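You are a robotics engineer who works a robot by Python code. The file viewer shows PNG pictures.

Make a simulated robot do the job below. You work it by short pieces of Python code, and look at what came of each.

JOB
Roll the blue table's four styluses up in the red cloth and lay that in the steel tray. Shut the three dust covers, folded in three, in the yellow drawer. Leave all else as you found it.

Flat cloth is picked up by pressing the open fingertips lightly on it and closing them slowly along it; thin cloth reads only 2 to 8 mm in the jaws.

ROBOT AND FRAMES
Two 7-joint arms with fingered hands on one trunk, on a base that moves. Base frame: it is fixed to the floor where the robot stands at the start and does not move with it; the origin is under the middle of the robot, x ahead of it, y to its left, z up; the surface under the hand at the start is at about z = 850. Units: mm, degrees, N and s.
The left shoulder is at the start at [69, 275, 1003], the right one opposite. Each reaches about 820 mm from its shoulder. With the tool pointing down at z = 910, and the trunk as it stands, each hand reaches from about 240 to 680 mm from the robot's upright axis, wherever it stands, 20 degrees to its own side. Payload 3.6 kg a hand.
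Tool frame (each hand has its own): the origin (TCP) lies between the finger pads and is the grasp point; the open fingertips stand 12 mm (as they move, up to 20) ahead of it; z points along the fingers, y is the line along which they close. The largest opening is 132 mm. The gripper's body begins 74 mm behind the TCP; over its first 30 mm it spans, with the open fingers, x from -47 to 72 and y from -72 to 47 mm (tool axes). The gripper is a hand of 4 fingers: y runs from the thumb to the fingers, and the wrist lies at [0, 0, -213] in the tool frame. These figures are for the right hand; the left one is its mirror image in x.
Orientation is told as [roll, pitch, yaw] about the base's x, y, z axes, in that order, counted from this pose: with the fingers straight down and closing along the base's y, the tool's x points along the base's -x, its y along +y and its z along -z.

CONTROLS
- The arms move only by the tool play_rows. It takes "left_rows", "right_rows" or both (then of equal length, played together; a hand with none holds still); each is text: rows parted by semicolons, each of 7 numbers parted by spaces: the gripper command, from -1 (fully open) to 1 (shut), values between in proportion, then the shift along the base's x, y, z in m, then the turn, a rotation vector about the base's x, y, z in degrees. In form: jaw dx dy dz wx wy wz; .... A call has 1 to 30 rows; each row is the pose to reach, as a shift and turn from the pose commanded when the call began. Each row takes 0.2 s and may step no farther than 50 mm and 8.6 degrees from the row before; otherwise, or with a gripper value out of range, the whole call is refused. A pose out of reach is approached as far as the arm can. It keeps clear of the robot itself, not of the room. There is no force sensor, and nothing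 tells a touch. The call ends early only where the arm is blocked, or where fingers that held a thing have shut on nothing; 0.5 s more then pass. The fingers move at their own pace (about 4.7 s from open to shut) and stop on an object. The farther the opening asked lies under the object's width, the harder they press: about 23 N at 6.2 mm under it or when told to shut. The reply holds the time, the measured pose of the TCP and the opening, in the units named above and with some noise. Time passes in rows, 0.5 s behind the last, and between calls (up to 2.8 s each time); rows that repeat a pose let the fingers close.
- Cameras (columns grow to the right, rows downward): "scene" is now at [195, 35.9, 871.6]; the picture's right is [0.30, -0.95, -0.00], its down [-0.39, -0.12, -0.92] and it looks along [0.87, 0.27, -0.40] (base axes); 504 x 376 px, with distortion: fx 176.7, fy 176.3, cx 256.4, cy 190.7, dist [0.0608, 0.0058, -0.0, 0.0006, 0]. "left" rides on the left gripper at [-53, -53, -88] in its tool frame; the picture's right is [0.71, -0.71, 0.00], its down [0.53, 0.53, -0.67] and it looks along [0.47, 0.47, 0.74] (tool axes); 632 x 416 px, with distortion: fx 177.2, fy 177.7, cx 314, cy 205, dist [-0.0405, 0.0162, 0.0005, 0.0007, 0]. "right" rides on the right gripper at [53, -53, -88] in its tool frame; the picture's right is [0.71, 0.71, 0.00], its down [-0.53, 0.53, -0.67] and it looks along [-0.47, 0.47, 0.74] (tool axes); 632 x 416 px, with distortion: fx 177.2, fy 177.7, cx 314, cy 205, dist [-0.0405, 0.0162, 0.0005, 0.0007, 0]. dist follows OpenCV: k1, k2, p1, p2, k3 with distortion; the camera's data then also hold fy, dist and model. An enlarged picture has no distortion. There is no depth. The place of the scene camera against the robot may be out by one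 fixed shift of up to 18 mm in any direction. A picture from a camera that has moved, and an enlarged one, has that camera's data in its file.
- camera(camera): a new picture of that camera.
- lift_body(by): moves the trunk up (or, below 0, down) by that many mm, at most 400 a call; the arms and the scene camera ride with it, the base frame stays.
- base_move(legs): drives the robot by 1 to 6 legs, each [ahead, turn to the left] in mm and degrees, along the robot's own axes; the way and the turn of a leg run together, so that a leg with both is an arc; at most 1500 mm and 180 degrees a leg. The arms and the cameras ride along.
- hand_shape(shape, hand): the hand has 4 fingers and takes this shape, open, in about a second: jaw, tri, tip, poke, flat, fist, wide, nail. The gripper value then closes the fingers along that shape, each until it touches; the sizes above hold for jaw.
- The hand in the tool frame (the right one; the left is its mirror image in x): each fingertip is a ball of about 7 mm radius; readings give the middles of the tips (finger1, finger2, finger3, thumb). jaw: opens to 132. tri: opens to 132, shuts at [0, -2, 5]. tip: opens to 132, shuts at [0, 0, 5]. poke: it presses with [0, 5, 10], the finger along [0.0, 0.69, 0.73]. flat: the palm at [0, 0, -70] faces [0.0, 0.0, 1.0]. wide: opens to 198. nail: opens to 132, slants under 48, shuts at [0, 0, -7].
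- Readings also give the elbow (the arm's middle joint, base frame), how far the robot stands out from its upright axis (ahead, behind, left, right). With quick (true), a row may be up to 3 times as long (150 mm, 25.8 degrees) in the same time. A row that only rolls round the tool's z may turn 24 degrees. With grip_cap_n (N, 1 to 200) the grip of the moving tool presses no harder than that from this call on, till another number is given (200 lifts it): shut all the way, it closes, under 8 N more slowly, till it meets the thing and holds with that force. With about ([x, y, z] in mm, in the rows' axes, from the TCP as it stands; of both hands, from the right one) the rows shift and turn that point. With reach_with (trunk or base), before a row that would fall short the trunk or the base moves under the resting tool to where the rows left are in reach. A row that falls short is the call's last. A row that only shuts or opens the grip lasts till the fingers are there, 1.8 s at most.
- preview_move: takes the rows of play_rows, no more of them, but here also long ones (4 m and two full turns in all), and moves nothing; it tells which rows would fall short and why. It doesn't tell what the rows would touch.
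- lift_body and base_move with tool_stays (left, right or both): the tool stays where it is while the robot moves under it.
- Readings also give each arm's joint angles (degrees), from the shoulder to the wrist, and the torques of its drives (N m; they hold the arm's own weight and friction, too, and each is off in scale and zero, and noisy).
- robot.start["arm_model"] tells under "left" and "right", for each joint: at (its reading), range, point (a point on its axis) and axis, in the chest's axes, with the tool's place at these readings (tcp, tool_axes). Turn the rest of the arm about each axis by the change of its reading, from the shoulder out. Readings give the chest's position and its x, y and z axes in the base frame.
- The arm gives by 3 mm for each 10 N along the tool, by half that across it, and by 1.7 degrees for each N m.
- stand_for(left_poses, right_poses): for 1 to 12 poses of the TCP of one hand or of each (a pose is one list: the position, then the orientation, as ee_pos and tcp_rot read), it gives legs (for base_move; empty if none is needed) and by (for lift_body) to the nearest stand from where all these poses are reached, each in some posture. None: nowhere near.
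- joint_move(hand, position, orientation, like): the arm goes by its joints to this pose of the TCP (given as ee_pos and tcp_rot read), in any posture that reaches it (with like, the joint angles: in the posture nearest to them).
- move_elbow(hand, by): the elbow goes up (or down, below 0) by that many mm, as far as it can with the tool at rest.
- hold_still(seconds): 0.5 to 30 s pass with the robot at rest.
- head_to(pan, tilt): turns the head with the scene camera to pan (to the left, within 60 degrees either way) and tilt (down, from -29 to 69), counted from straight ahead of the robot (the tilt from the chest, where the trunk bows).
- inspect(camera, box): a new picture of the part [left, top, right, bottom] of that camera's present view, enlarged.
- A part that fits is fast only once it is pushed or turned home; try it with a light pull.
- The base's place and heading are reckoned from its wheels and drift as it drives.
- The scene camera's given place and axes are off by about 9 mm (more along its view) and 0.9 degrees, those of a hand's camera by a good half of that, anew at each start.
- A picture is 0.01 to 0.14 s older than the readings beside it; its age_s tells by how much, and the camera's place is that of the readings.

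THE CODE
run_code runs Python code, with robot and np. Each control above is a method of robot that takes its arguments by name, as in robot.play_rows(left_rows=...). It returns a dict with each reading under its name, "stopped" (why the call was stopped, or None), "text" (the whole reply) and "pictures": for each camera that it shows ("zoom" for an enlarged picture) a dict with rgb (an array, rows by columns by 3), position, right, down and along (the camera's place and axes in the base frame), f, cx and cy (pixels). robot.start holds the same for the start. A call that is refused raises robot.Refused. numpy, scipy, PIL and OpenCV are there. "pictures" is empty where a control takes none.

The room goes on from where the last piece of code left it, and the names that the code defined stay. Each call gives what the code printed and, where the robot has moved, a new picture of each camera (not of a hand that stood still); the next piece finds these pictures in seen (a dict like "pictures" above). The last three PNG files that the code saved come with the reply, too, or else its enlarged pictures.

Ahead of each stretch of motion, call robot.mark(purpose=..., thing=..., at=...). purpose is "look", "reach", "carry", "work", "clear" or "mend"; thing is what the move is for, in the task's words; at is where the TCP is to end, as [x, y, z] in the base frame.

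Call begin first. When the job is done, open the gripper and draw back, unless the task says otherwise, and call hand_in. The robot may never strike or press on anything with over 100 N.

Request:
begin()

```text
The code runs in /workdir/runs/start0.
time: 0.0
left_ee_pos: [346.9, 328.4, 957.6]
left_tcp_rot: [-0.3, 0.2, -0.1]
left_grip_width: 131.8
left_shape: jaw
left_fingertips: [[-72.7, 0.2, 5.0], [-0.1, 73.1, 5.0], [73.0, -0.1, 4.8], [0.2, -73.4, 5.0]]
left_joint angles: [109.4, 95.5, -72.5, 125.0, -59.4, 98.2, -34.1]
left_joint torques: [8.46, 1.18, 4.61, -1.98, -0.06, 0.01, 0.06]
left_elbow: [167.0, 550.0, 1115.9]
right_ee_pos: [512.8, -98.3, 960.3]
right_tcp_rot: [-0.1, 0.0, -0.2]
right_grip_width: 131.8
right_shape: jaw
right_fingertips: [[72.4, 0.5, 4.9], [-0.5, 72.3, 4.8], [-72.0, 0.1, 5.5], [0.4, -72.4, 3.9]]
right_joint angles: [115.0, 41.6, -77.3, 76.9, 111.0, -98.1, -28.4]
right_joint torques: [14.92, 3.75, 5.4, -1.36, -0.04, 0.04, -0.11]
right_elbow: [351.9, -334.0, 1123.9]
trunk travel left (down, up): [-258.0, 418.0]
robot x, y, heading: [0.4, -1.2, -0.0]
stands out: [590.0, 250.0, 620.0, 400.0]
chest position: [28.1, 0.0, 980.5]
chest axes: [[0.9914, -0.0001, -0.1308], [0.0, 1.0, 0.0], [0.1308, 0.0, 0.9914]]
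head pan, tilt: [17.3, 23.7]
at 0 s; pictures: scene, right, left
```

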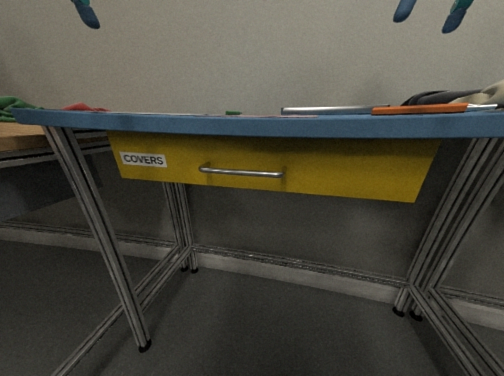

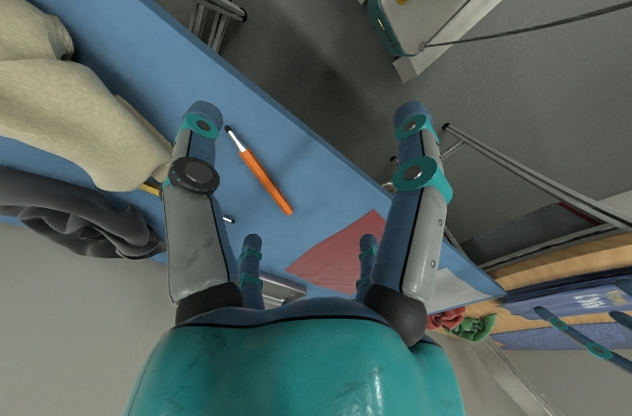

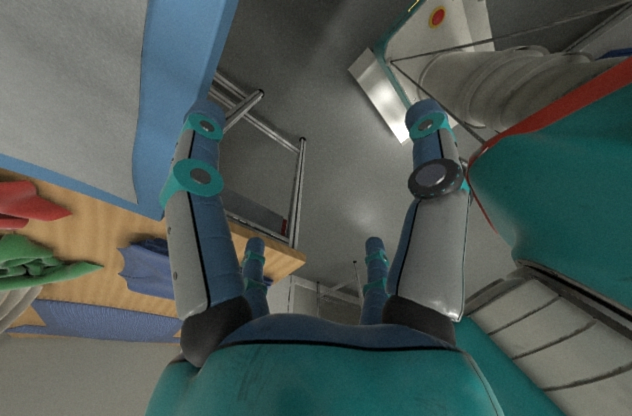

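```python
import json
s=robot.start
for k,v in s.items():
    if k=='pictures':
        for c,p in v.items():
            print(c,{a:(b if a!='rgb' else b.shape) for a,b in p.items()})
    elif k!='text': print(k,v)
print([m for m in dir(robot) if not m.startswith('_')])
```

```text
stopped None
time 0.0
left_ee_pos [346.9, 328.4, 957.6]
left_tcp_rot [-0.3, 0.2, -0.1]
left_grip_width 131.8
left_shape jaw
left_fingertips [[-72.7, 0.2, 5.0], [-0.1, 73.1, 5.0], [73.0, -0.1, 4.8], [0.2, -73.4, 5.0]]
left_joint angles [109.4, 95.5, -72.5, 125.0, -59.4, 98.2, -34.1]
left_joint torques [8.46, 1.18, 4.61, -1.98, -0.06, 0.01, 0.06]
left_elbow [167.0, 550.0, 1115.9]
right_ee_pos [512.8, -98.3, 960.3]
right_tcp_rot [-0.1, 0.0, -0.2]
right_grip_width 131.8
right_shape jaw
right_fingertips [[72.4, 0.5, 4.9], [-0.5, 72.3, 4.8], [-72.0, 0.1, 5.5], [0.4, -72.4, 3.9]]
right_joint angles [115.0, 41.6, -77.3, 76.9, 111.0, -98.1, -28.4]
right_joint torques [14.92, 3.75, 5.4, -1.36, -0.04, 0.04, -0.11]
right_elbow [351.9, -334.0, 1123.9]
trunk travel left (down, up) [-258.0, 418.0]
robot x, y, heading [0.4, -1.2, -0.0]
stands out [590.0, 250.0, 620.0, 400.0]
chest position [28.1, 0.0, 980.5]
chest axes [[0.9914, -0.0001, -0.1308], [0.0, 1.0, 0.0], [0.1308, 0.0, 0.9914]]
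head pan, tilt [17.3, 23.7]
scene {'position': array([195. ,  35.9, 871.6]), 'right': array([ 2.973e-01, -9.548e-01, -2.000e-04]), 'down': array([-0.3852, -0.1197, -0.915 ]), 'along': array([ 0.8736,  0.2722, -0.4034]), 'f': 176.7, 'cx': 256.4, 'cy': 190.7, 'fy': 176.3, 'dist': array([ 0.0608,  0.0058, -0.    ,  0.0006,  0.    ]), 'model': 'radial', 'age_s': 0.109, 'rgb': (376, 504, 3)}
right {'position': array([ 458.5, -150.2, 1047.3]), 'right': array([-0.7036,  0.7106, -0.002 ]), 'down': array([0.5286, 0.5252, 0.667 ]), 'along': array([ 0.4749,  0.4682, -0.7451]), 'f': 177.2, 'cx': 314.0, 'cy': 205.0, 'fy': 177.7, 'dist': array([-0.0405,  0.0162,  0.0005,  0.0007,  0.    ]), 'model': 'radial', 'age_s': 0.106, 'rgb': (416, 632, 3)}
left {'position': array([ 400.6,  275.3, 1046.1]), 'right': array([-0.709 , -0.7052,  0.007 ]), 'down': array([-0.5221,  0.5315,  0.667 ]), 'along': array([-0.4741,  0.4692, -0.745 ]), 'f': 177.2, 'cx': 314.0, 'cy': 205.0, 'fy': 177.7, 'dist': array([-0.0405,  0.0162,  0.0005,  0.0007,  0.    ]), 'model': 'radial', 'age_s': 0.089, 'rgb': (416, 632, 3)}
arm_model {'left': {'at': [109.36, 95.48, -72.47, 124.96, -59.42, 98.16, -34.08], 'range': [[-66.0, 170.0], [-23.0, 147.0], [-147.0, 147.0], [2.0, 144.0], [-164.0, 164.0], [-115.0, 115.0], [-172.0, 172.0]], 'point': [[18.9, 214.5, 1.4], [37.8, 274.7, 27.0], [55.7, 360.4, 60.1], [120.2, 549.8, 152.3], [186.7, 490.1, 189.2], [290.5, 329.5, 231.4], [297.6, 329.2, 176.9]], 'axis': [[0.0003, -0.9553, -0.2956], [-0.3323, -0.2788, 0.901], [-0.1911, -0.9156, -0.3539], [0.5951, 0.1786, -0.7836], [-0.5303, 0.8199, -0.2158], [0.8227, 0.5592, 0.1029], [-0.1277, 0.0054, 0.9918]], 'slides': [False, False, False, False, False, False, False], 'tcp': [317.7, 328.4, 20.3], 'tool_axes': [[-0.9918, 0.0014, -0.1277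], [0.0021, 1.0, -0.0051], [0.1277, -0.0054, -0.9918]]}, 'right': {'at': [115.05, 41.62, -77.28, 76.92, 111.03, -98.11, -28.4], 'range': [[-66.0, 170.0], [-23.0, 147.0], [-147.0, 147.0], [2.0, 144.0], [-164.0, 164.0], [-115.0, 115.0], [-172.0, 172.0]], 'point': [[18.9, -214.6, 1.4], [37.1, -274.2, 28.7], [114.2, -300.5, 74.7], [302.2, -334.0, 184.7], [365.4, -268.2, 216.5], [453.9, -98.0, 255.8], [461.1, -98.1, 201.3]], 'axis': [[-0.0003, -0.9554, 0.2955], [0.4242, -0.2677, -0.8651], [0.8243, -0.2813, 0.4913], [-0.4963, 0.0581, 0.8662], [0.4517, 0.8694, 0.2005], [0.8701, -0.4789, 0.1164], [0.1315, -0.002, -0.9913]], 'slides': [False, False, False, False, False, False, False], 'tcp': [481.9, -98.4, 44.7], 'tool_axes': [[-0.9913, 0.0037, -0.1315], [0.004, 1.0, -0.0015], [0.1315, -0.002, -0.9913]]}}
['Refused', 'start']
at 0 s; pictures: none, as the robot has not moved
```

```python
import cv2, numpy as np
from PIL import Image
from scipy.spatial.transform import Rotation as Rot
np.set_printoptions(precision=1,suppress=True,linewidth=160)
def ray(p,u,v):
    K=np.array([[p['f'],0,p['cx']],[0,p.get('fy',p['f']),p['cy']],[0,0,1.]])
    d=p.get('dist',None)
    d=np.zeros(5) if d is None else np.array(d,float)
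    xy=cv2.undistortPointsIter(np.array([[[u,v]]],float),K,d,None,None,(3,100,1e-9))[0,0]
    r=xy[0]*np.array(p['right'])+xy[1]*np.array(p['down'])+np.array(p['along'])
    return r/np.linalg.norm(r)
def onz(p,u,v,z=850):
    r=ray(p,u,v);o=np.array(p['position']);return o+r*(z-o[2])/r[2]
def proj(p,P):
    P=np.atleast_2d(np.array(P,float))-np.array(p['position'])
    Q=np.stack([P@np.array(p['right']),P@np.array(p['down']),P@np.array(p['along'])],1)
    x=Q[:,0]/Q[:,2];y=Q[:,1]/Q[:,2]
    d=p.get('dist',None);d=np.zeros(5) if d is None else np.array(d,float)
    r2=x*x+y*y;k=1+d[0]*r2+d[1]*r2*r2+d[4]*r2**3
    xd=x*k+2*d[2]*x*y+d[3]*(r2+2*x*x);yd=y*k+d[2]*(r2+2*y*y)+2*d[3]*x*y
    out=np.stack([p['f']*xd+p['cx'],p.get('fy',p['f'])*yd+p['cy']],1)
    out[(Q[:,2]<=0)|(r2>9)]=-1e4
    return out
def tri(*obs):
    A=np.zeros((3,3));b=np.zeros(3)
    for p,u,v in obs:
        r=ray(p,u,v);M=np.eye(3)-np.outer(r,r);A+=M;b+=M@np.array(p['position'])
    X=np.linalg.solve(A,b)
    return X,[float(np.linalg.norm(np.cross(X-np.array(p['position']),ray(p,u,v)))) for p,u,v in obs]
def save(img,name,s=1):
    im=Image.fromarray(np.ascontiguousarray(img))
    if s!=1: im=im.resize((int(im.width*s),int(im.height*s)),Image.BICUBIC)
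    im.save(name)
def show(r,keys=('time','stopped','left_ee_pos','left_tcp_rot','left_grip_width','right_ee_pos','right_tcp_rot','right_grip_width','trunk travel left (down, up)','robot x, y, heading')):
    print({k:r.get(k) for k in keys})
S0=robot.start['pictures']
robot.mark(purpose='look',thing='the blue table',at=[512,-98,1330])
r=robot.lift_body(by=370);print(r['text'])
r=robot.head_to(pan=5,tilt=42);print(r['text'])
```

```text
time: 5.3
left_ee_pos: [347.1, 328.7, 1326.6]
left_tcp_rot: [-0.1, 0.1, 0.0]
left_grip_width: 131.8
left_shape: jaw
left_fingertips: [[-72.7, 0.2, 5.0], [-0.1, 73.1, 5.0], [73.0, -0.1, 4.8], [0.2, -73.4, 5.0]]
left_joint angles: [75.5, 82.6, -40.9, 118.8, -66.3, 109.5, -30.3]
left_joint torques: [10.99, 5.12, 4.88, -1.04, 0.04, 0.11, 0.08]
left_elbow: [188.0, 546.1, 1433.9]
right_ee_pos: [513.4, -97.9, 1329.4]
right_tcp_rot: [-0.1, -0.1, -0.2]
right_grip_width: 131.8
right_shape: jaw
right_fingertips: [[72.4, 0.5, 4.9], [-0.5, 72.3, 4.8], [-72.0, 0.1, 5.5], [0.4, -72.4, 3.9]]
right_joint angles: [94.4, 29.4, -50.9, 67.3, 88.1, -114.2, -31.8]
right_joint torques: [16.22, 4.75, 4.66, 0.37, 0.03, -0.04, -0.08]
right_elbow: [347.8, -306.0, 1427.1]
trunk travel left (down, up): [-628.0, 48.0]
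robot x, y, heading: [0.4, -1.2, -0.0]
stands out: [590.0, 250.0, 620.0, 380.0]
chest position: [1.4, 0.2, 1351.6]
chest axes: [[1.0, 0.0, -0.0015], [0.0, 1.0, -0.0001], [0.0015, 0.0001, 1.0]]
head pan, tilt: [17.3, 23.7]
time: 6.5
left_ee_pos: [346.9, 328.7, 1327.1]
left_tcp_rot: [-0.1, 0.1, 0.0]
left_grip_width: 131.8
left_shape: jaw
left_fingertips: [[-72.7, 0.2, 5.0], [-0.1, 73.1, 5.0], [73.0, -0.1, 4.8], [0.2, -73.4, 5.0]]
left_joint angles: [75.6, 82.6, -40.9, 118.8, -66.2, 109.6, -30.3]
left_joint torques: [10.54, 4.84, 4.85, -1.25, -0.03, 0.03, 0.03]
left_elbow: [188.0, 546.1, 1433.9]
right_ee_pos: [513.4, -98.1, 1329.9]
right_tcp_rot: [-0.1, -0.1, -0.2]
right_grip_width: 131.8
right_shape: jaw
right_fingertips: [[72.4, 0.5, 4.9], [-0.5, 72.3, 4.8], [-72.0, 0.1, 5.5], [0.4, -72.4, 3.9]]
right_joint angles: [94.5, 29.4, -50.9, 67.3, 88.2, -114.2, -31.8]
right_joint torques: [15.9, 4.38, 4.57, 0.51, 0.03, 0.0, -0.05]
right_elbow: [347.8, -306.0, 1427.1]
trunk travel left (down, up): [-628.0, 48.0]
robot x, y, heading: [0.4, -1.2, -0.0]
stands out: [590.0, 250.0, 620.0, 380.0]
chest position: [1.4, 0.1, 1351.6]
chest axes: [[1.0, 0.0, -0.0015], [0.0, 1.0, 0.0], [0.0015, 0.0, 1.0]]
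head pan, tilt: [5.0, 42.0]
at 6 s; pictures: scene, right, left
```

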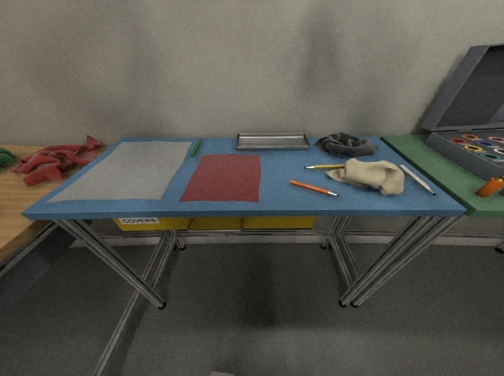

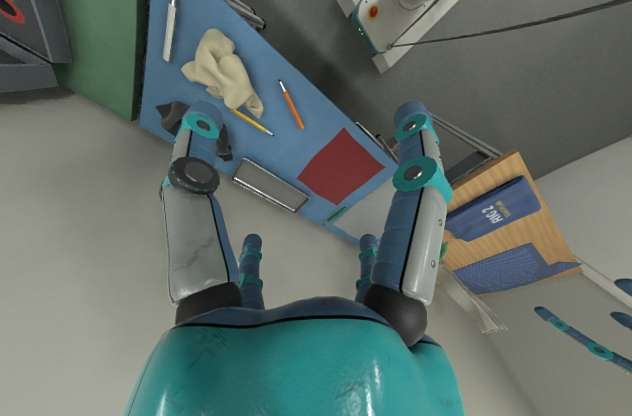

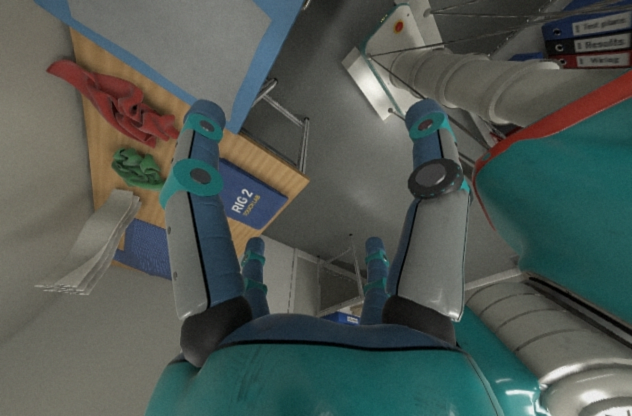

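```python
S1=dict(seen)
Z=[]
for i,b in enumerate([[20,115,200,235],[160,115,330,235],[300,115,470,235]]):
    r=robot.inspect(camera='scene',box=b);p=r['pictures']['zoom'];Z.append(p);print(p['rgb'].shape,p['f'])
    save(p['rgb'],f'z{i}.png')
```

```text
(376, 504, 3) 559.2
(376, 504, 3) 531.8
(376, 504, 3) 560.0
at 6 s; pictures: z0.png, z1.png, z2.png
```

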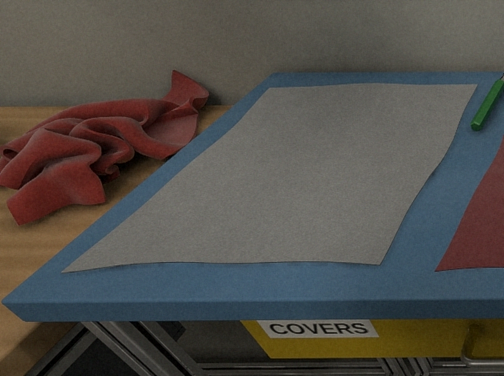

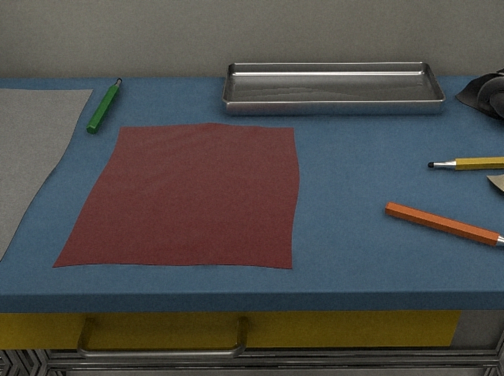

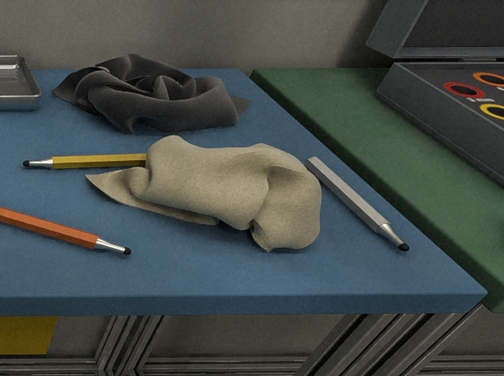

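```python
r=robot.inspect(camera='left',box=[20,20,320,300]);save(r['pictures']['zoom']['rgb'],'a.png',1.5)
r=robot.inspect(camera='right',box=[120,0,420,250]);save(r['pictures']['zoom']['rgb'],'b.png',1.5);ZR=r['pictures']['zoom']
r=robot.inspect(camera='scene',box=[370,30,504,230]);save(r['pictures']['zoom']['rgb'],'c.png',1.5)
p=S1['scene']
for n,uv in dict(tFL=(23,212),tFR=(466,209),tBL=(122,138),tBR=(378,136),gFL=(47,202),gFR=(161,198),gBR=(192,142),gBL=(122,142),rFL=(180,201),rFR=(259,202),rBR=(260,155),rBL=(201,155)).items(): print(n,onz(p,*uv))
print(p['position'])
```

```text
tFL [455.  618.7 850. ]
tFR [ 561.9 -497.9  850. ]
tBL [876.6 658.1 850. ]
tBR [ 996.4 -463.7  850. ]
gFL [491.2 599.  850. ]
gFR [529.5 317.3 850. ]
gBR [877.8 352.5 850. ]
gBL [841.7 635.4 850. ]
rFL [522.1 258.7 850. ]
rFR [537.3  32.9 850. ]
rBR [797.3  48.9 850. ]
rBL [775.6 280.  850. ]
[ 182.3    9.3 1214.3]
at 6 s; pictures: a.png, b.png, c.png
```

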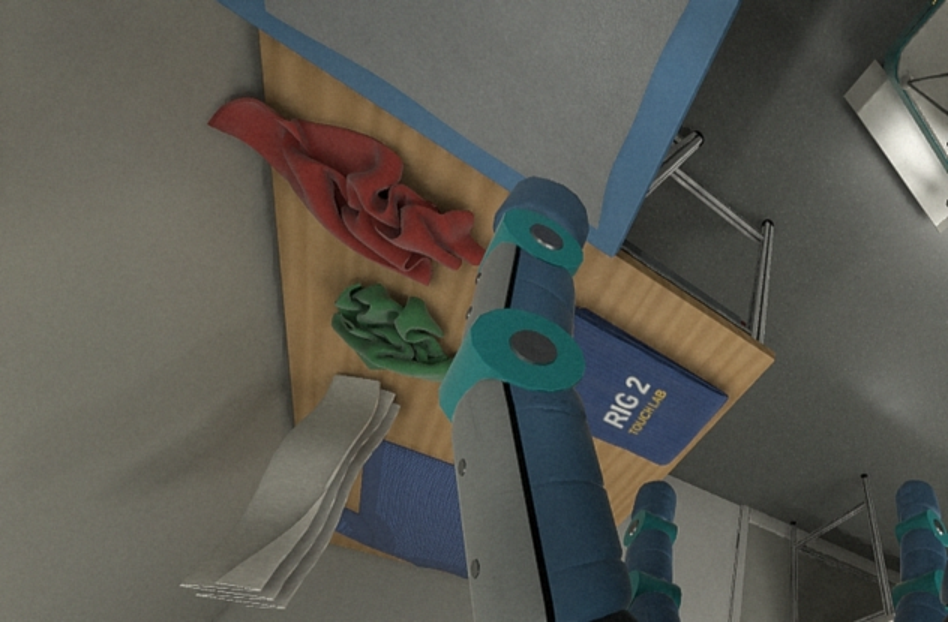

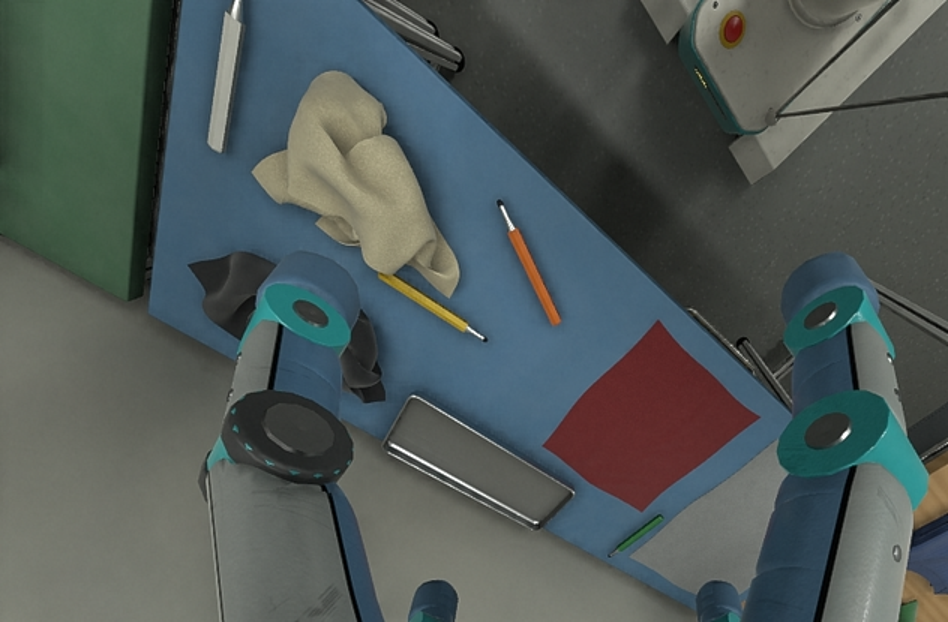

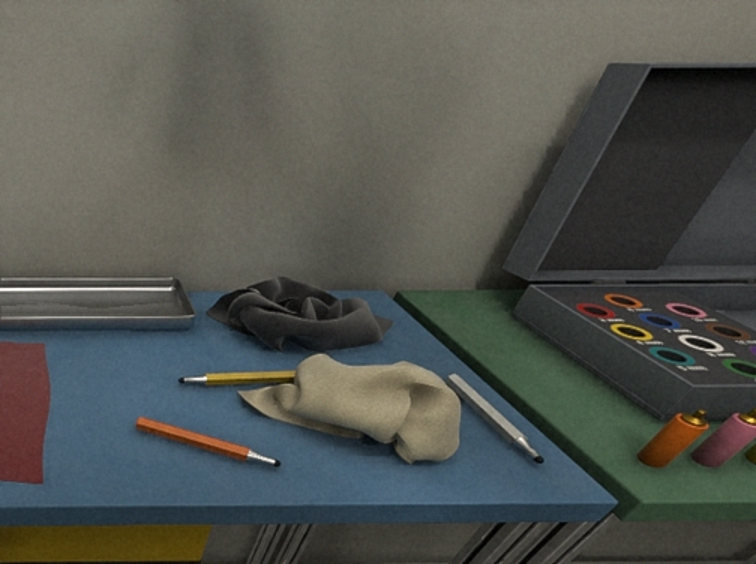

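```python
robot.mark(purpose='look',thing='dust covers',at=[513,-98,1330])
r=robot.head_to(pan=55,tilt=30)
r=robot.camera(camera='scene');PL=r['pictures']['scene'];save(PL['rgb'],'a.png',2)
```

```text
at 8 s; pictures: scene, a.png
```

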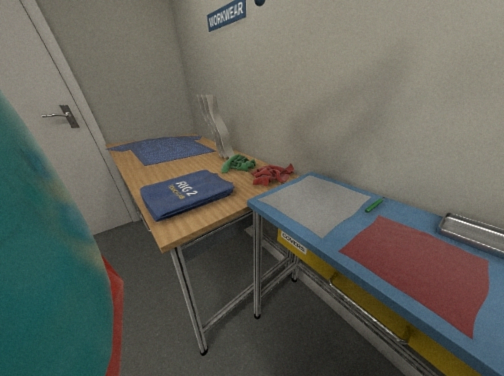

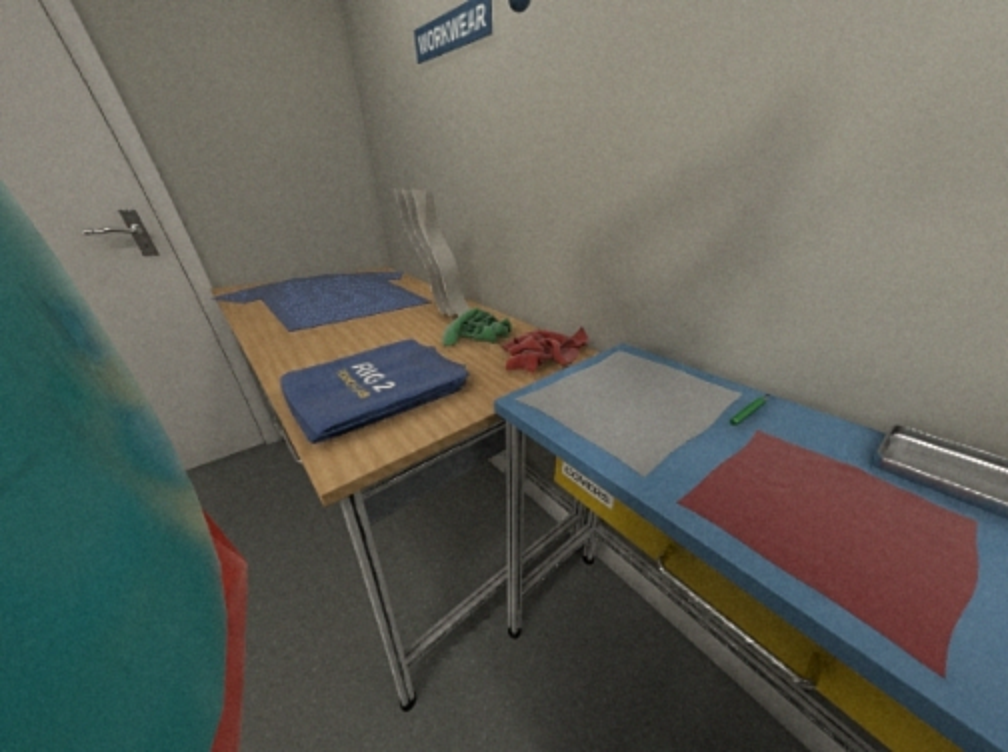

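```python
r=robot.head_to(pan=3,tilt=40)
def topdown(p,x0=400,x1=1050,y0=-560,y1=720,z=850,s=1.0,grid=50):
    xs=np.arange(x1,x0,-1/s);ys=np.arange(y1,y0,-1/s)
    X,Y=np.meshgrid(xs,ys,indexing='ij')
    uv=proj(p,np.stack([X.ravel(),Y.ravel(),np.full(X.size,z)],1)).astype(np.float32)
    im=cv2.remap(p['rgb'],uv[:,0].reshape(X.shape),uv[:,1].reshape(X.shape),cv2.INTER_CUBIC)
    return gridon(im,x0,x1,y0,y1,s,grid)
def gridon(im,x0,x1,y0,y1,s,grid):
    im=np.ascontiguousarray(im)
    if grid:
        ov=im.copy()
        for x in range(int(np.ceil(x0/grid))*grid,int(x1)+1,grid):
            v=int(round((x1-x)*s));cv2.line(ov,(0,v),(im.shape[1],v),(255,255,255),1)
        for y in range(int(np.ceil(y0/grid))*grid,int(y1)+1,grid):
            u=int(round((y1-y)*s));cv2.line(ov,(u,0),(u,im.shape[0]),(255,255,255),1)
        im=cv2.addWeighted(ov,0.22,im,0.78,0)
        for x in range(int(np.ceil(x0/grid))*grid,int(x1)+1,grid):
            v=int(round((x1-x)*s));cv2.putText(im,str(x),(2,v-2),0,0.4,(255,255,0),1)
        for y in range(int(np.ceil(y0/grid))*grid,int(y1)+1,grid):
            u=int(round((y1-y)*s));cv2.putText(im,str(y),(u+1,im.shape[0]-4),0,0.4,(255,255,0),1)
    return im
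def bright(im,g=0.75): return (255*(im/255.)**g).astype(np.uint8)
r=robot.camera(camera='scene');S2=r['pictures']['scene']
save(bright(topdown(S2)),'a.png')
save(topdown(S1['right']),'b.png')
save(topdown(S1['left']),'c.png')
```

```text
at 10 s; pictures: scene, a.png, b.png, c.png
```

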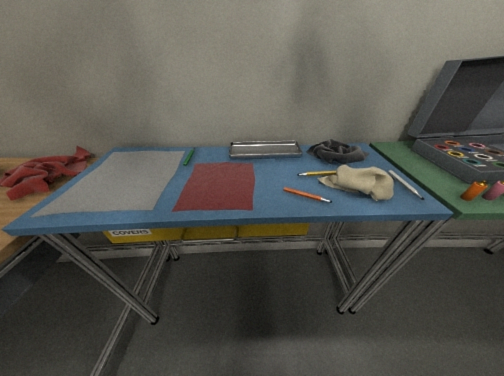

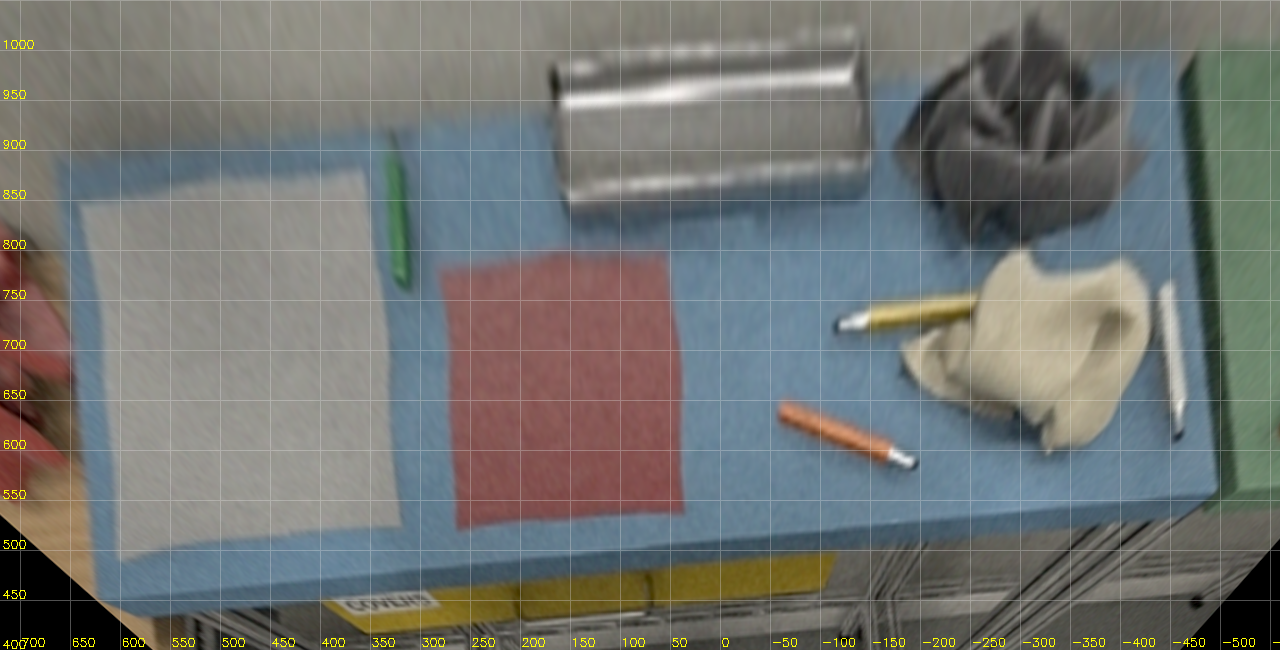

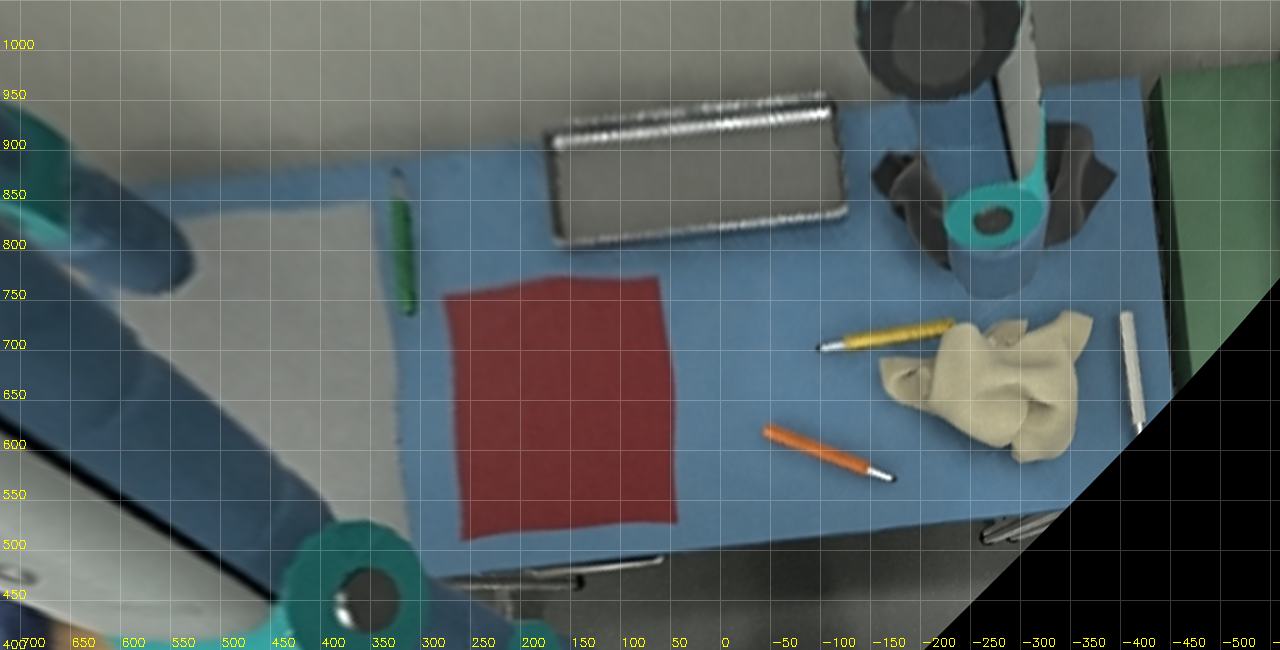

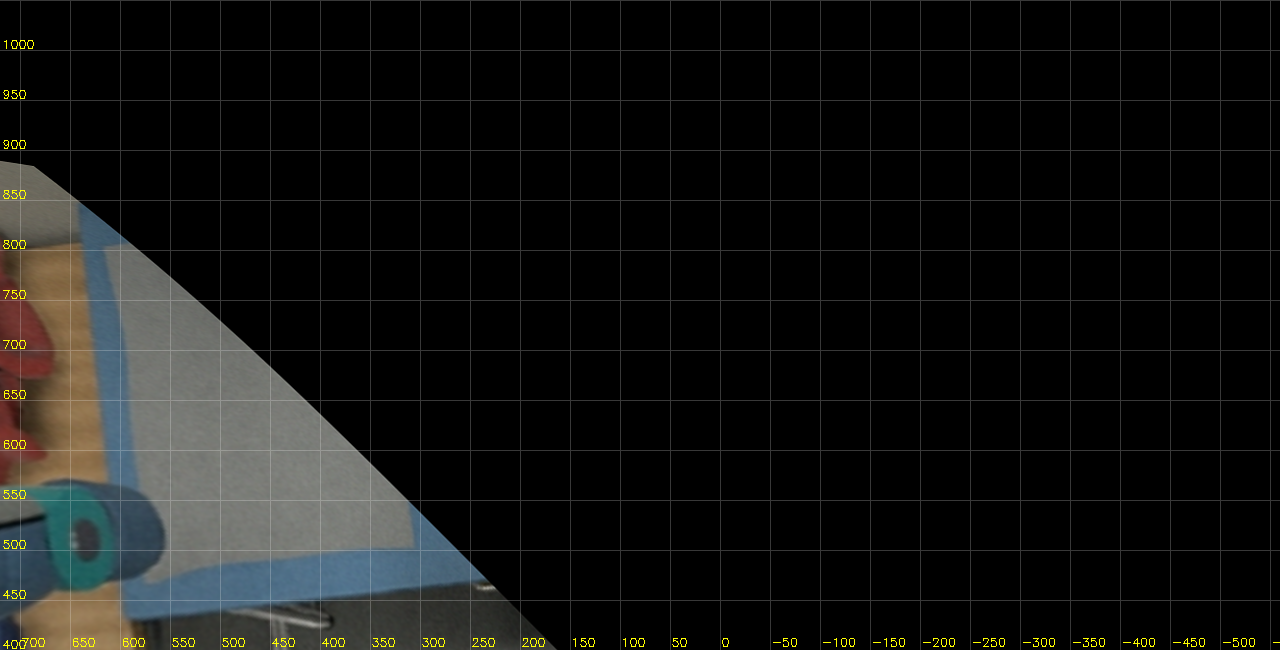

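```python
def crop(p,box,s=4,g=0.8,step=20):
    l,t,r_,b=box
    im=bright(p['rgb'],g)[t:b,l:r_]
    im=cv2.resize(im,None,fx=s,fy=s,interpolation=cv2.INTER_CUBIC)
    for u in range((l//step+1)*step,r_,step):
        x=int((u-l+0.5)*s);cv2.line(im,(x,0),(x,8),(255,255,0),1);cv2.putText(im,str(u),(x-10,20),0,0.35,(255,255,0),1)
    for v in range((t//step+1)*step,b,step):
        y=int((v-t+0.5)*s);cv2.line(im,(0,y),(8,y),(255,255,0),1);cv2.putText(im,str(v),(10,y+4),0,0.35,(255,255,0),1)
    return im
save(crop(S0['right'],[200,100,440,320]),'a.png')
save(crop(S1['right'],[180,40,420,260]),'b.png')
save(crop(S2,[150,120,460,250]),'c.png')
```

```text
at 10 s; pictures: a.png, b.png, c.png
```

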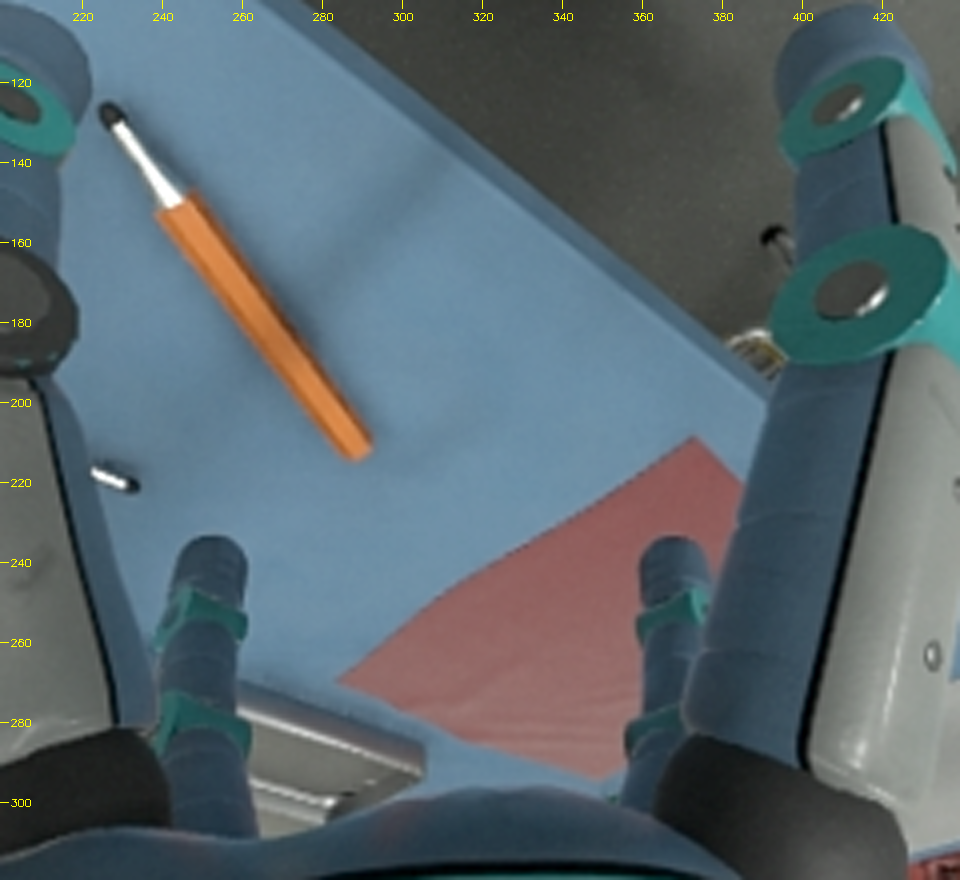

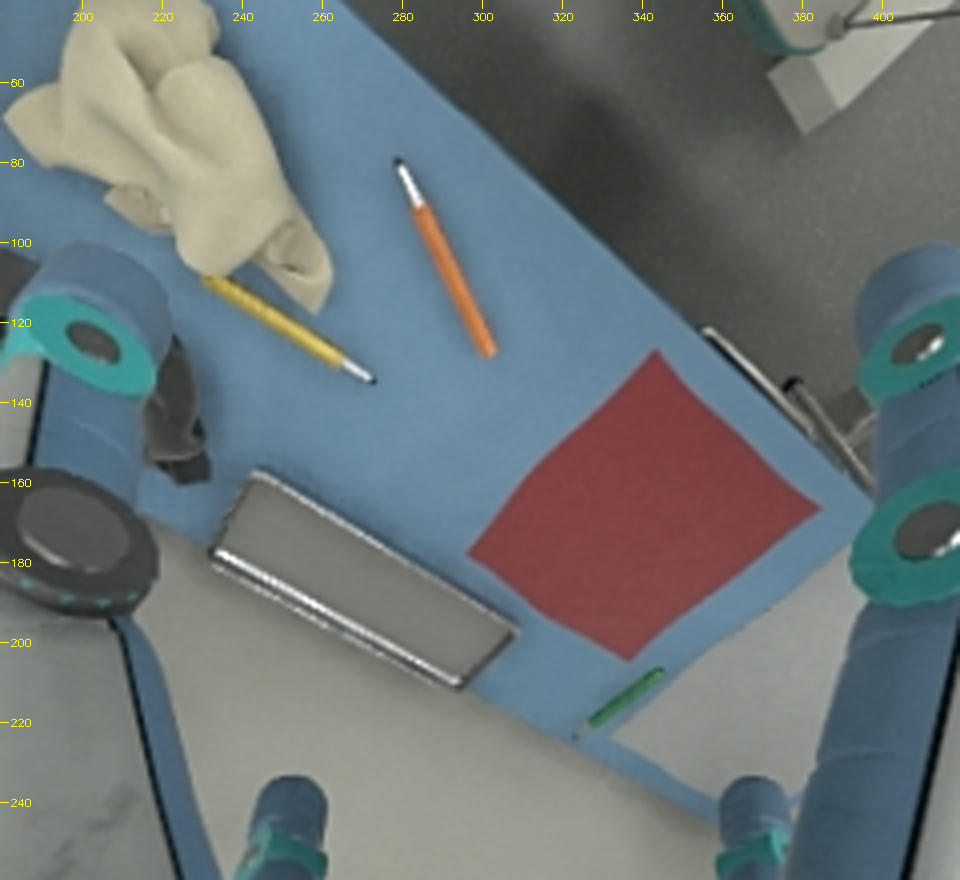

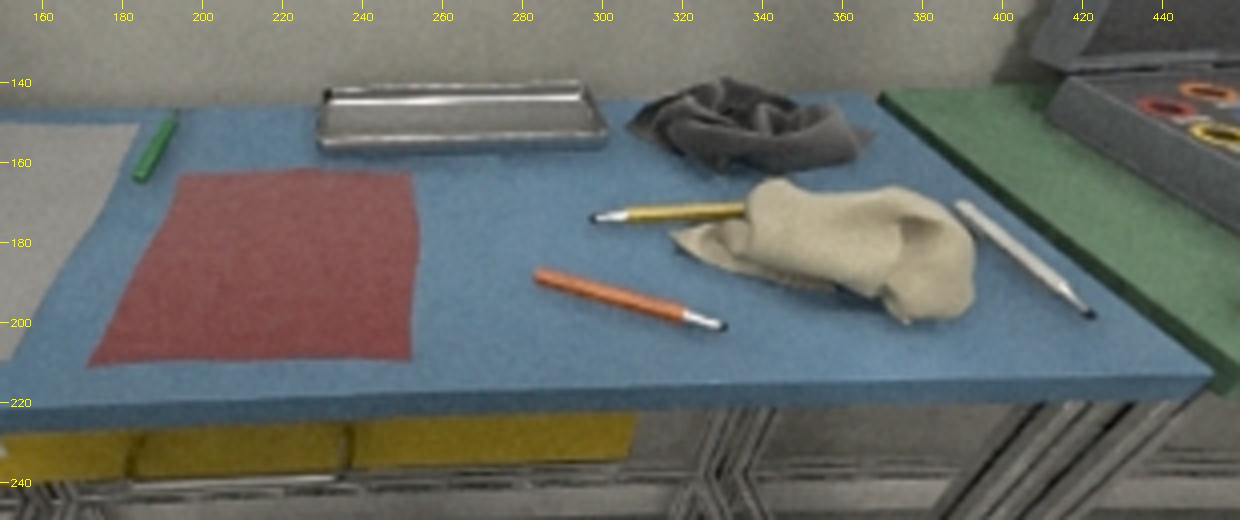

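```python
def cp(box,x,y,s=4): return (box[0]+x/s-0.5,box[1]+y/s-0.5)
A=[200,100];B=[180,40];C=[150,120]
F=dict(otip=[(111,113),(398,161),(723,327)],oend=[(362,454),(491,355),(537,274)],ytip=[(133,486),(373,381),(594,218)],rNR=[(694,435),(657,348),(412,359)],rFR=[(337,681),(466,553),(412,173)])
for k,(a,b,c) in F.items():
    oa=(S0['right'],*cp(A,*a));ob=(S1['right'],*cp(B,*b));oc=(S2,*cp(C,*c))
    print(k,tri(oa,ob),'|',onz(*oa),onz(*ob),onz(*oc),'|',tri(ob,oc))
print(S2['position'],S2['along'])
```

```text
otip (array([ 570.6, -173.3,  850.1]), [0.7978592137040115, 0.7978592137040733]) | [ 570.8 -172.5  850. ] [ 570.5 -174.1  850. ] [ 585.5 -194.3  850. ] | (array([ 563.4, -177.6,  872.9]), [5.134169974368774, 5.134169974368792])
oend (array([618.6, -44.8, 855.3]), [0.9795771288219911, 0.9795771288220189]) | [622.5 -41.  850. ] [620.7 -44.6 850. ] [641.6 -60.2 850. ] | (array([611.9, -52.7, 875.8]), [3.4398464446373365, 3.439846444637347])
ytip (array([700.7, -97.7, 852.3]), [0.8694271088560885, 0.8694271088561547]) | [703.4 -96.2 850. ] [701.9 -98.3 850. ] [ 725.6 -117.   850. ] | (array([ 688.2, -104.6,  877.4]), [4.037387391127362, 4.0373873911274165])
rNR (array([526.2,  43.6, 848.5]), [0.1324110341593698, 0.1324110341596405]) | [525.6  42.2 850. ] [526.2  43.1 850. ] [539.2  35.9 850. ] | (array([523.7,  35.8, 867. ]), [1.439106683467196, 1.4391066834671178])
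rFR (array([772.9,  62.9, 848.5]), [1.1161003302202646, 1.1161003302202626]) | [769.9  62.2 850. ] [772.7  61.4 850. ] [795.8  53.8 850. ] | (array([759.9,  52. , 872.2]), [1.1186777262688488, 1.1186777262687937])
[ 184.7    5.8 1218.1] [ 0.8  0.  -0.6]
at 10 s; pictures: none, as the robot has not moved
```

```python
save(crop(S1['left'],[130,0,330,160],s=5),'a.png')
save(crop(S2,[0,130,210,250],s=5),'b.png')
save(crop(S0['scene'],[0,80,504,220],s=3),'c.png')
```

```text
at 10 s; pictures: a.png, b.png, c.png
```

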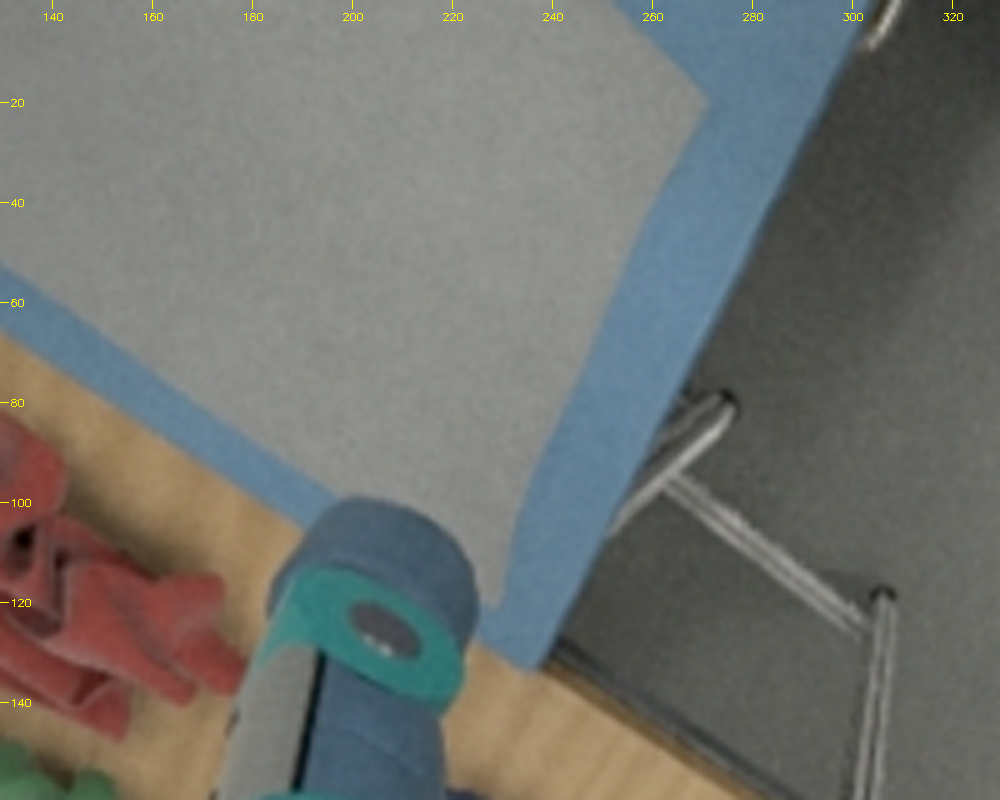

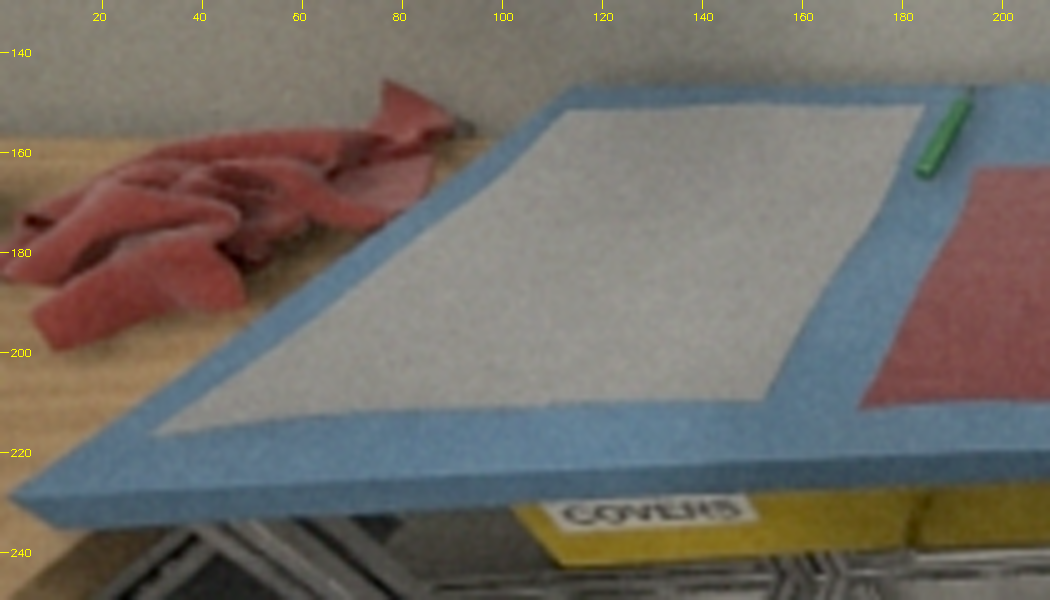

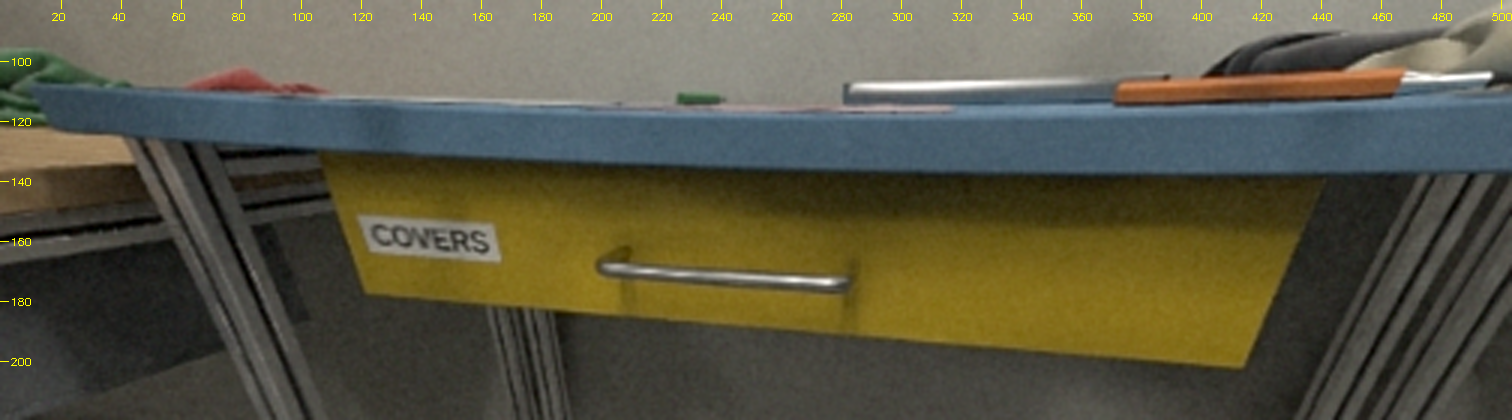

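```python
from scipy.optimize import least_squares
ZT=849.
pts=[]
for k,(a,b,c) in F.items():
    z={'otip':ZT+6,'oend':ZT+7,'ytip':ZT+6}.get(k,ZT+1)
    pts.append((onz(S1['right'],*cp(B,*b),z=z),S2,cp(C,*c)))
pts.append((onz(S1['right'],*cp(B,821,508),z=ZT+1),S2,cp(C,88,367)))
pts.append((onz(S1['right'],*cp(B,628,661),z=ZT+1),S2,cp(C,179,175)))
pts.append((onz(S1['right'],*cp(B,611,737),z=ZT+1),S2,cp(C,140,124)))
L=[130,0];D=[0,130]
pts.append((onz(S1['left'],*cp(L,710,98,5),z=ZT+1),S2,cp(D,766,401,5)))
pts.append((onz(S1['left'],*cp(L,496,610,5),z=ZT+1),S2,cp(D,153,435,5)))
TFL=onz(S1['left'],*cp(L,532,673,5),z=ZT)
pts.append((TFL,S2,cp(D,10,495,5)))
E=[0,80]
pts.append((pts[3][0],S0['scene'],cp(E,954,110,3)))
pts.append((TFL,S0['scene'],cp(E,33,85,3)))
pts.append((pts[1][0],S0['scene'],cp(E,1116,95,3)))
def corr(p,c,heading=0):
    q=dict(p);M=np.stack([p['right'],p['down'],p['along']],1)
    M2=M@Rot.from_rotvec(np.radians(c[3:6])).as_matrix()
    q['position']=np.array(p['position'])+M@c[6:9]+Rot.from_euler('z',heading,degrees=True).apply(c[:3])
    q['right'],q['down'],q['along']=M2.T
    return q
def res(c):
    o=[]
    for P,p,uv in pts: o+=list(proj(corr(p,c),P)[0]-uv)
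    return np.r_[o,c[:3]/12,c[3:6]/0.8,c[6:9]/8]
sol=least_squares(res,np.zeros(9));CS=sol.x;print(CS);print(res(CS)[:-9].reshape(-1,2).T)
S2c=corr(S2,CS);S0c=corr(S0['scene'],CS)
save(bright(topdown(S2c,z=ZT)),'a.png')
print('TFL',TFL,'TFR',onz(S2c,*cp(C,1213,373),z=ZT),'TBR',onz(S2c,*cp(C,866,93),z=ZT),'TBL',onz(S2c,*cp(D,572,87,5),z=ZT))
print('drawer BL',tri((S0c,*cp(E,364,293,3)),(S2c,*cp(D,561,566,5))))
print('drawer BR',tri((S0c,*cp(E,1244,367,3)),(S2c,*cp(C,627,459))))
print('handle L',tri((S0c,*cp(E,603,268,3)),(S2c,*cp(C,131,481))))
print('handle R',tri((S0c,*cp(E,844,286,3)),(S2c,*cp(C,344,476))),tri((S0c,*cp(E,844,286,3)),(S1['right'],*cp(B,706,331))))
```

```text
[ -7.9  -2.7 -14.9   0.4  -0.9  -0.7  -1.8  -2.9  12.2]
[[-0.3 -0.7 -0.3 -0.8  0.4  0.4  1.8  0.4  0.1 -0.1  0.4  0.7 -0.3 -1. ]
 [-0.1 -0.1  0.1  0.  -0.  -1.5 -0.2  0.2  1.   0.7  0.7  0.1 -0.9  0. ]]
TFL [431.6 595.  849. ] TFR [ 556.5 -464.6  849. ] TBR [ 975.3 -422.9  849. ] TBL [851.3 650.3 849. ]
drawer BL (array([491.8, 478.8, 707.7]), [0.733421775874086, 0.733421775874022])
drawer BR (array([ 562.4, -133.4,  708.4]), [0.2050685809794823, 0.20506858097946365])
handle L (array([480.3, 243.9, 756.2]), [1.5678660586870357, 1.567866058686927])
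handle R (array([494.9,  90.3, 756.2]), [0.8098459989734883, 0.8098459989734768]) (array([497.2,  92.9, 755.9]), [1.4763069544984897, 1.4763069544985343])
at 10 s; pictures: a.png
```

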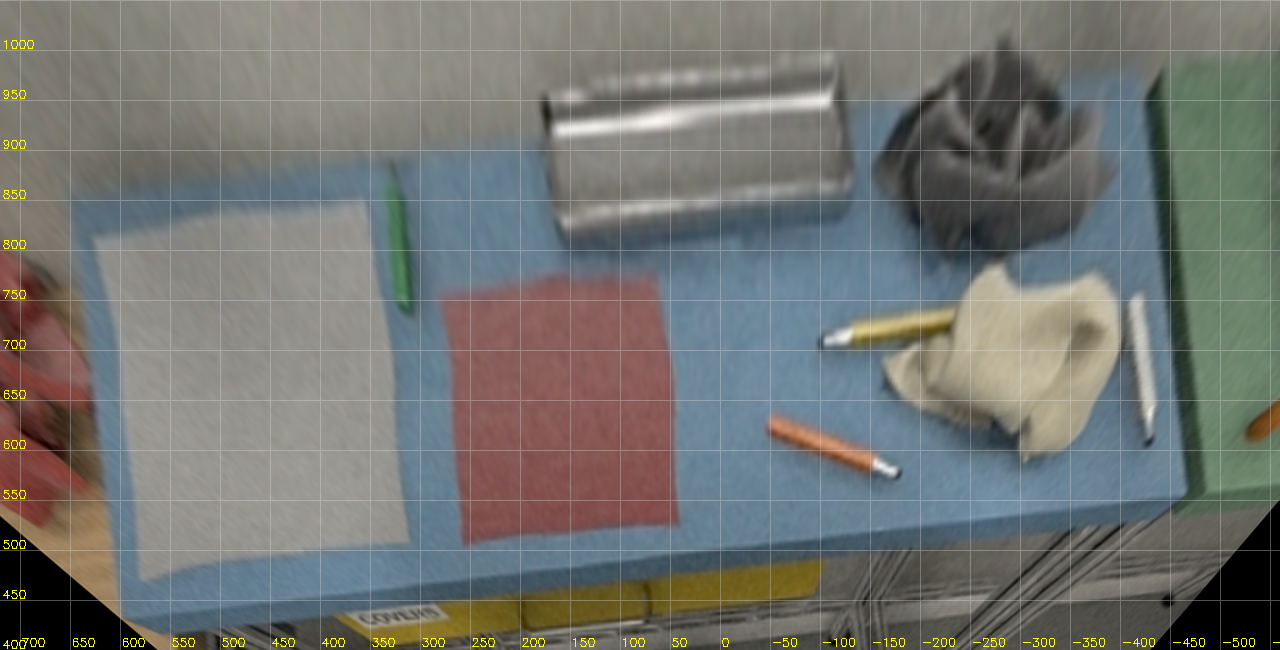

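```python
r=robot.inspect(camera='left',box=[330,0,632,220]);pa=r['pictures']['zoom'];save(pa['rgb'],'a.png',1.5)
r=robot.inspect(camera='right',box=[300,0,632,200]);pb=r['pictures']['zoom'];save(pb['rgb'],'b.png',1.5)
for z in (0,60,200):
    print(z,onz(S1['right'],381,73,z),onz(S1['right'],371,58,z),onz(S1['left'],381,120,z),onz(S1['left'],342,62,z))
print(tri((S1['left'],342,62),(S0['left'],347,69)),tri((S1['left'],381,120),(S0['left'],404,143)))
print(tri((S1['left'],399,26),(S0['left'],437,16)),tri((S1['left'],399,26),(S1['right'],374,12)))
```

```text
0 [239.5 239.9   0. ] [242.7 128.9   0. ] [-250.2  202.7    0. ] [229.3 191.5   0. ]
60 [248.8 223.4  60. ] [251.9 117.   60. ] [-222.6  205.8   60. ] [236.5 195.   60. ]
200 [270.5 184.9 200. ] [273.2  89.5 200. ] [-158.2  212.9  200. ] [253.5 203.3 200. ]
(array([ 205.7,  189. , -188.2]), [8.602037033668807, 8.602037033668797]) (array([-138.9,  211.6,  240.9]), [3.4677393088384574, 3.467739308838455])
(array([155. , -93.4, 160.5]), [1.115137556986332, 1.1151375569863078]) (array([187.7, -52.9, 297.2]), [5.072855019325247, 5.072855019325367])
at 10 s; pictures: a.png, b.png
```

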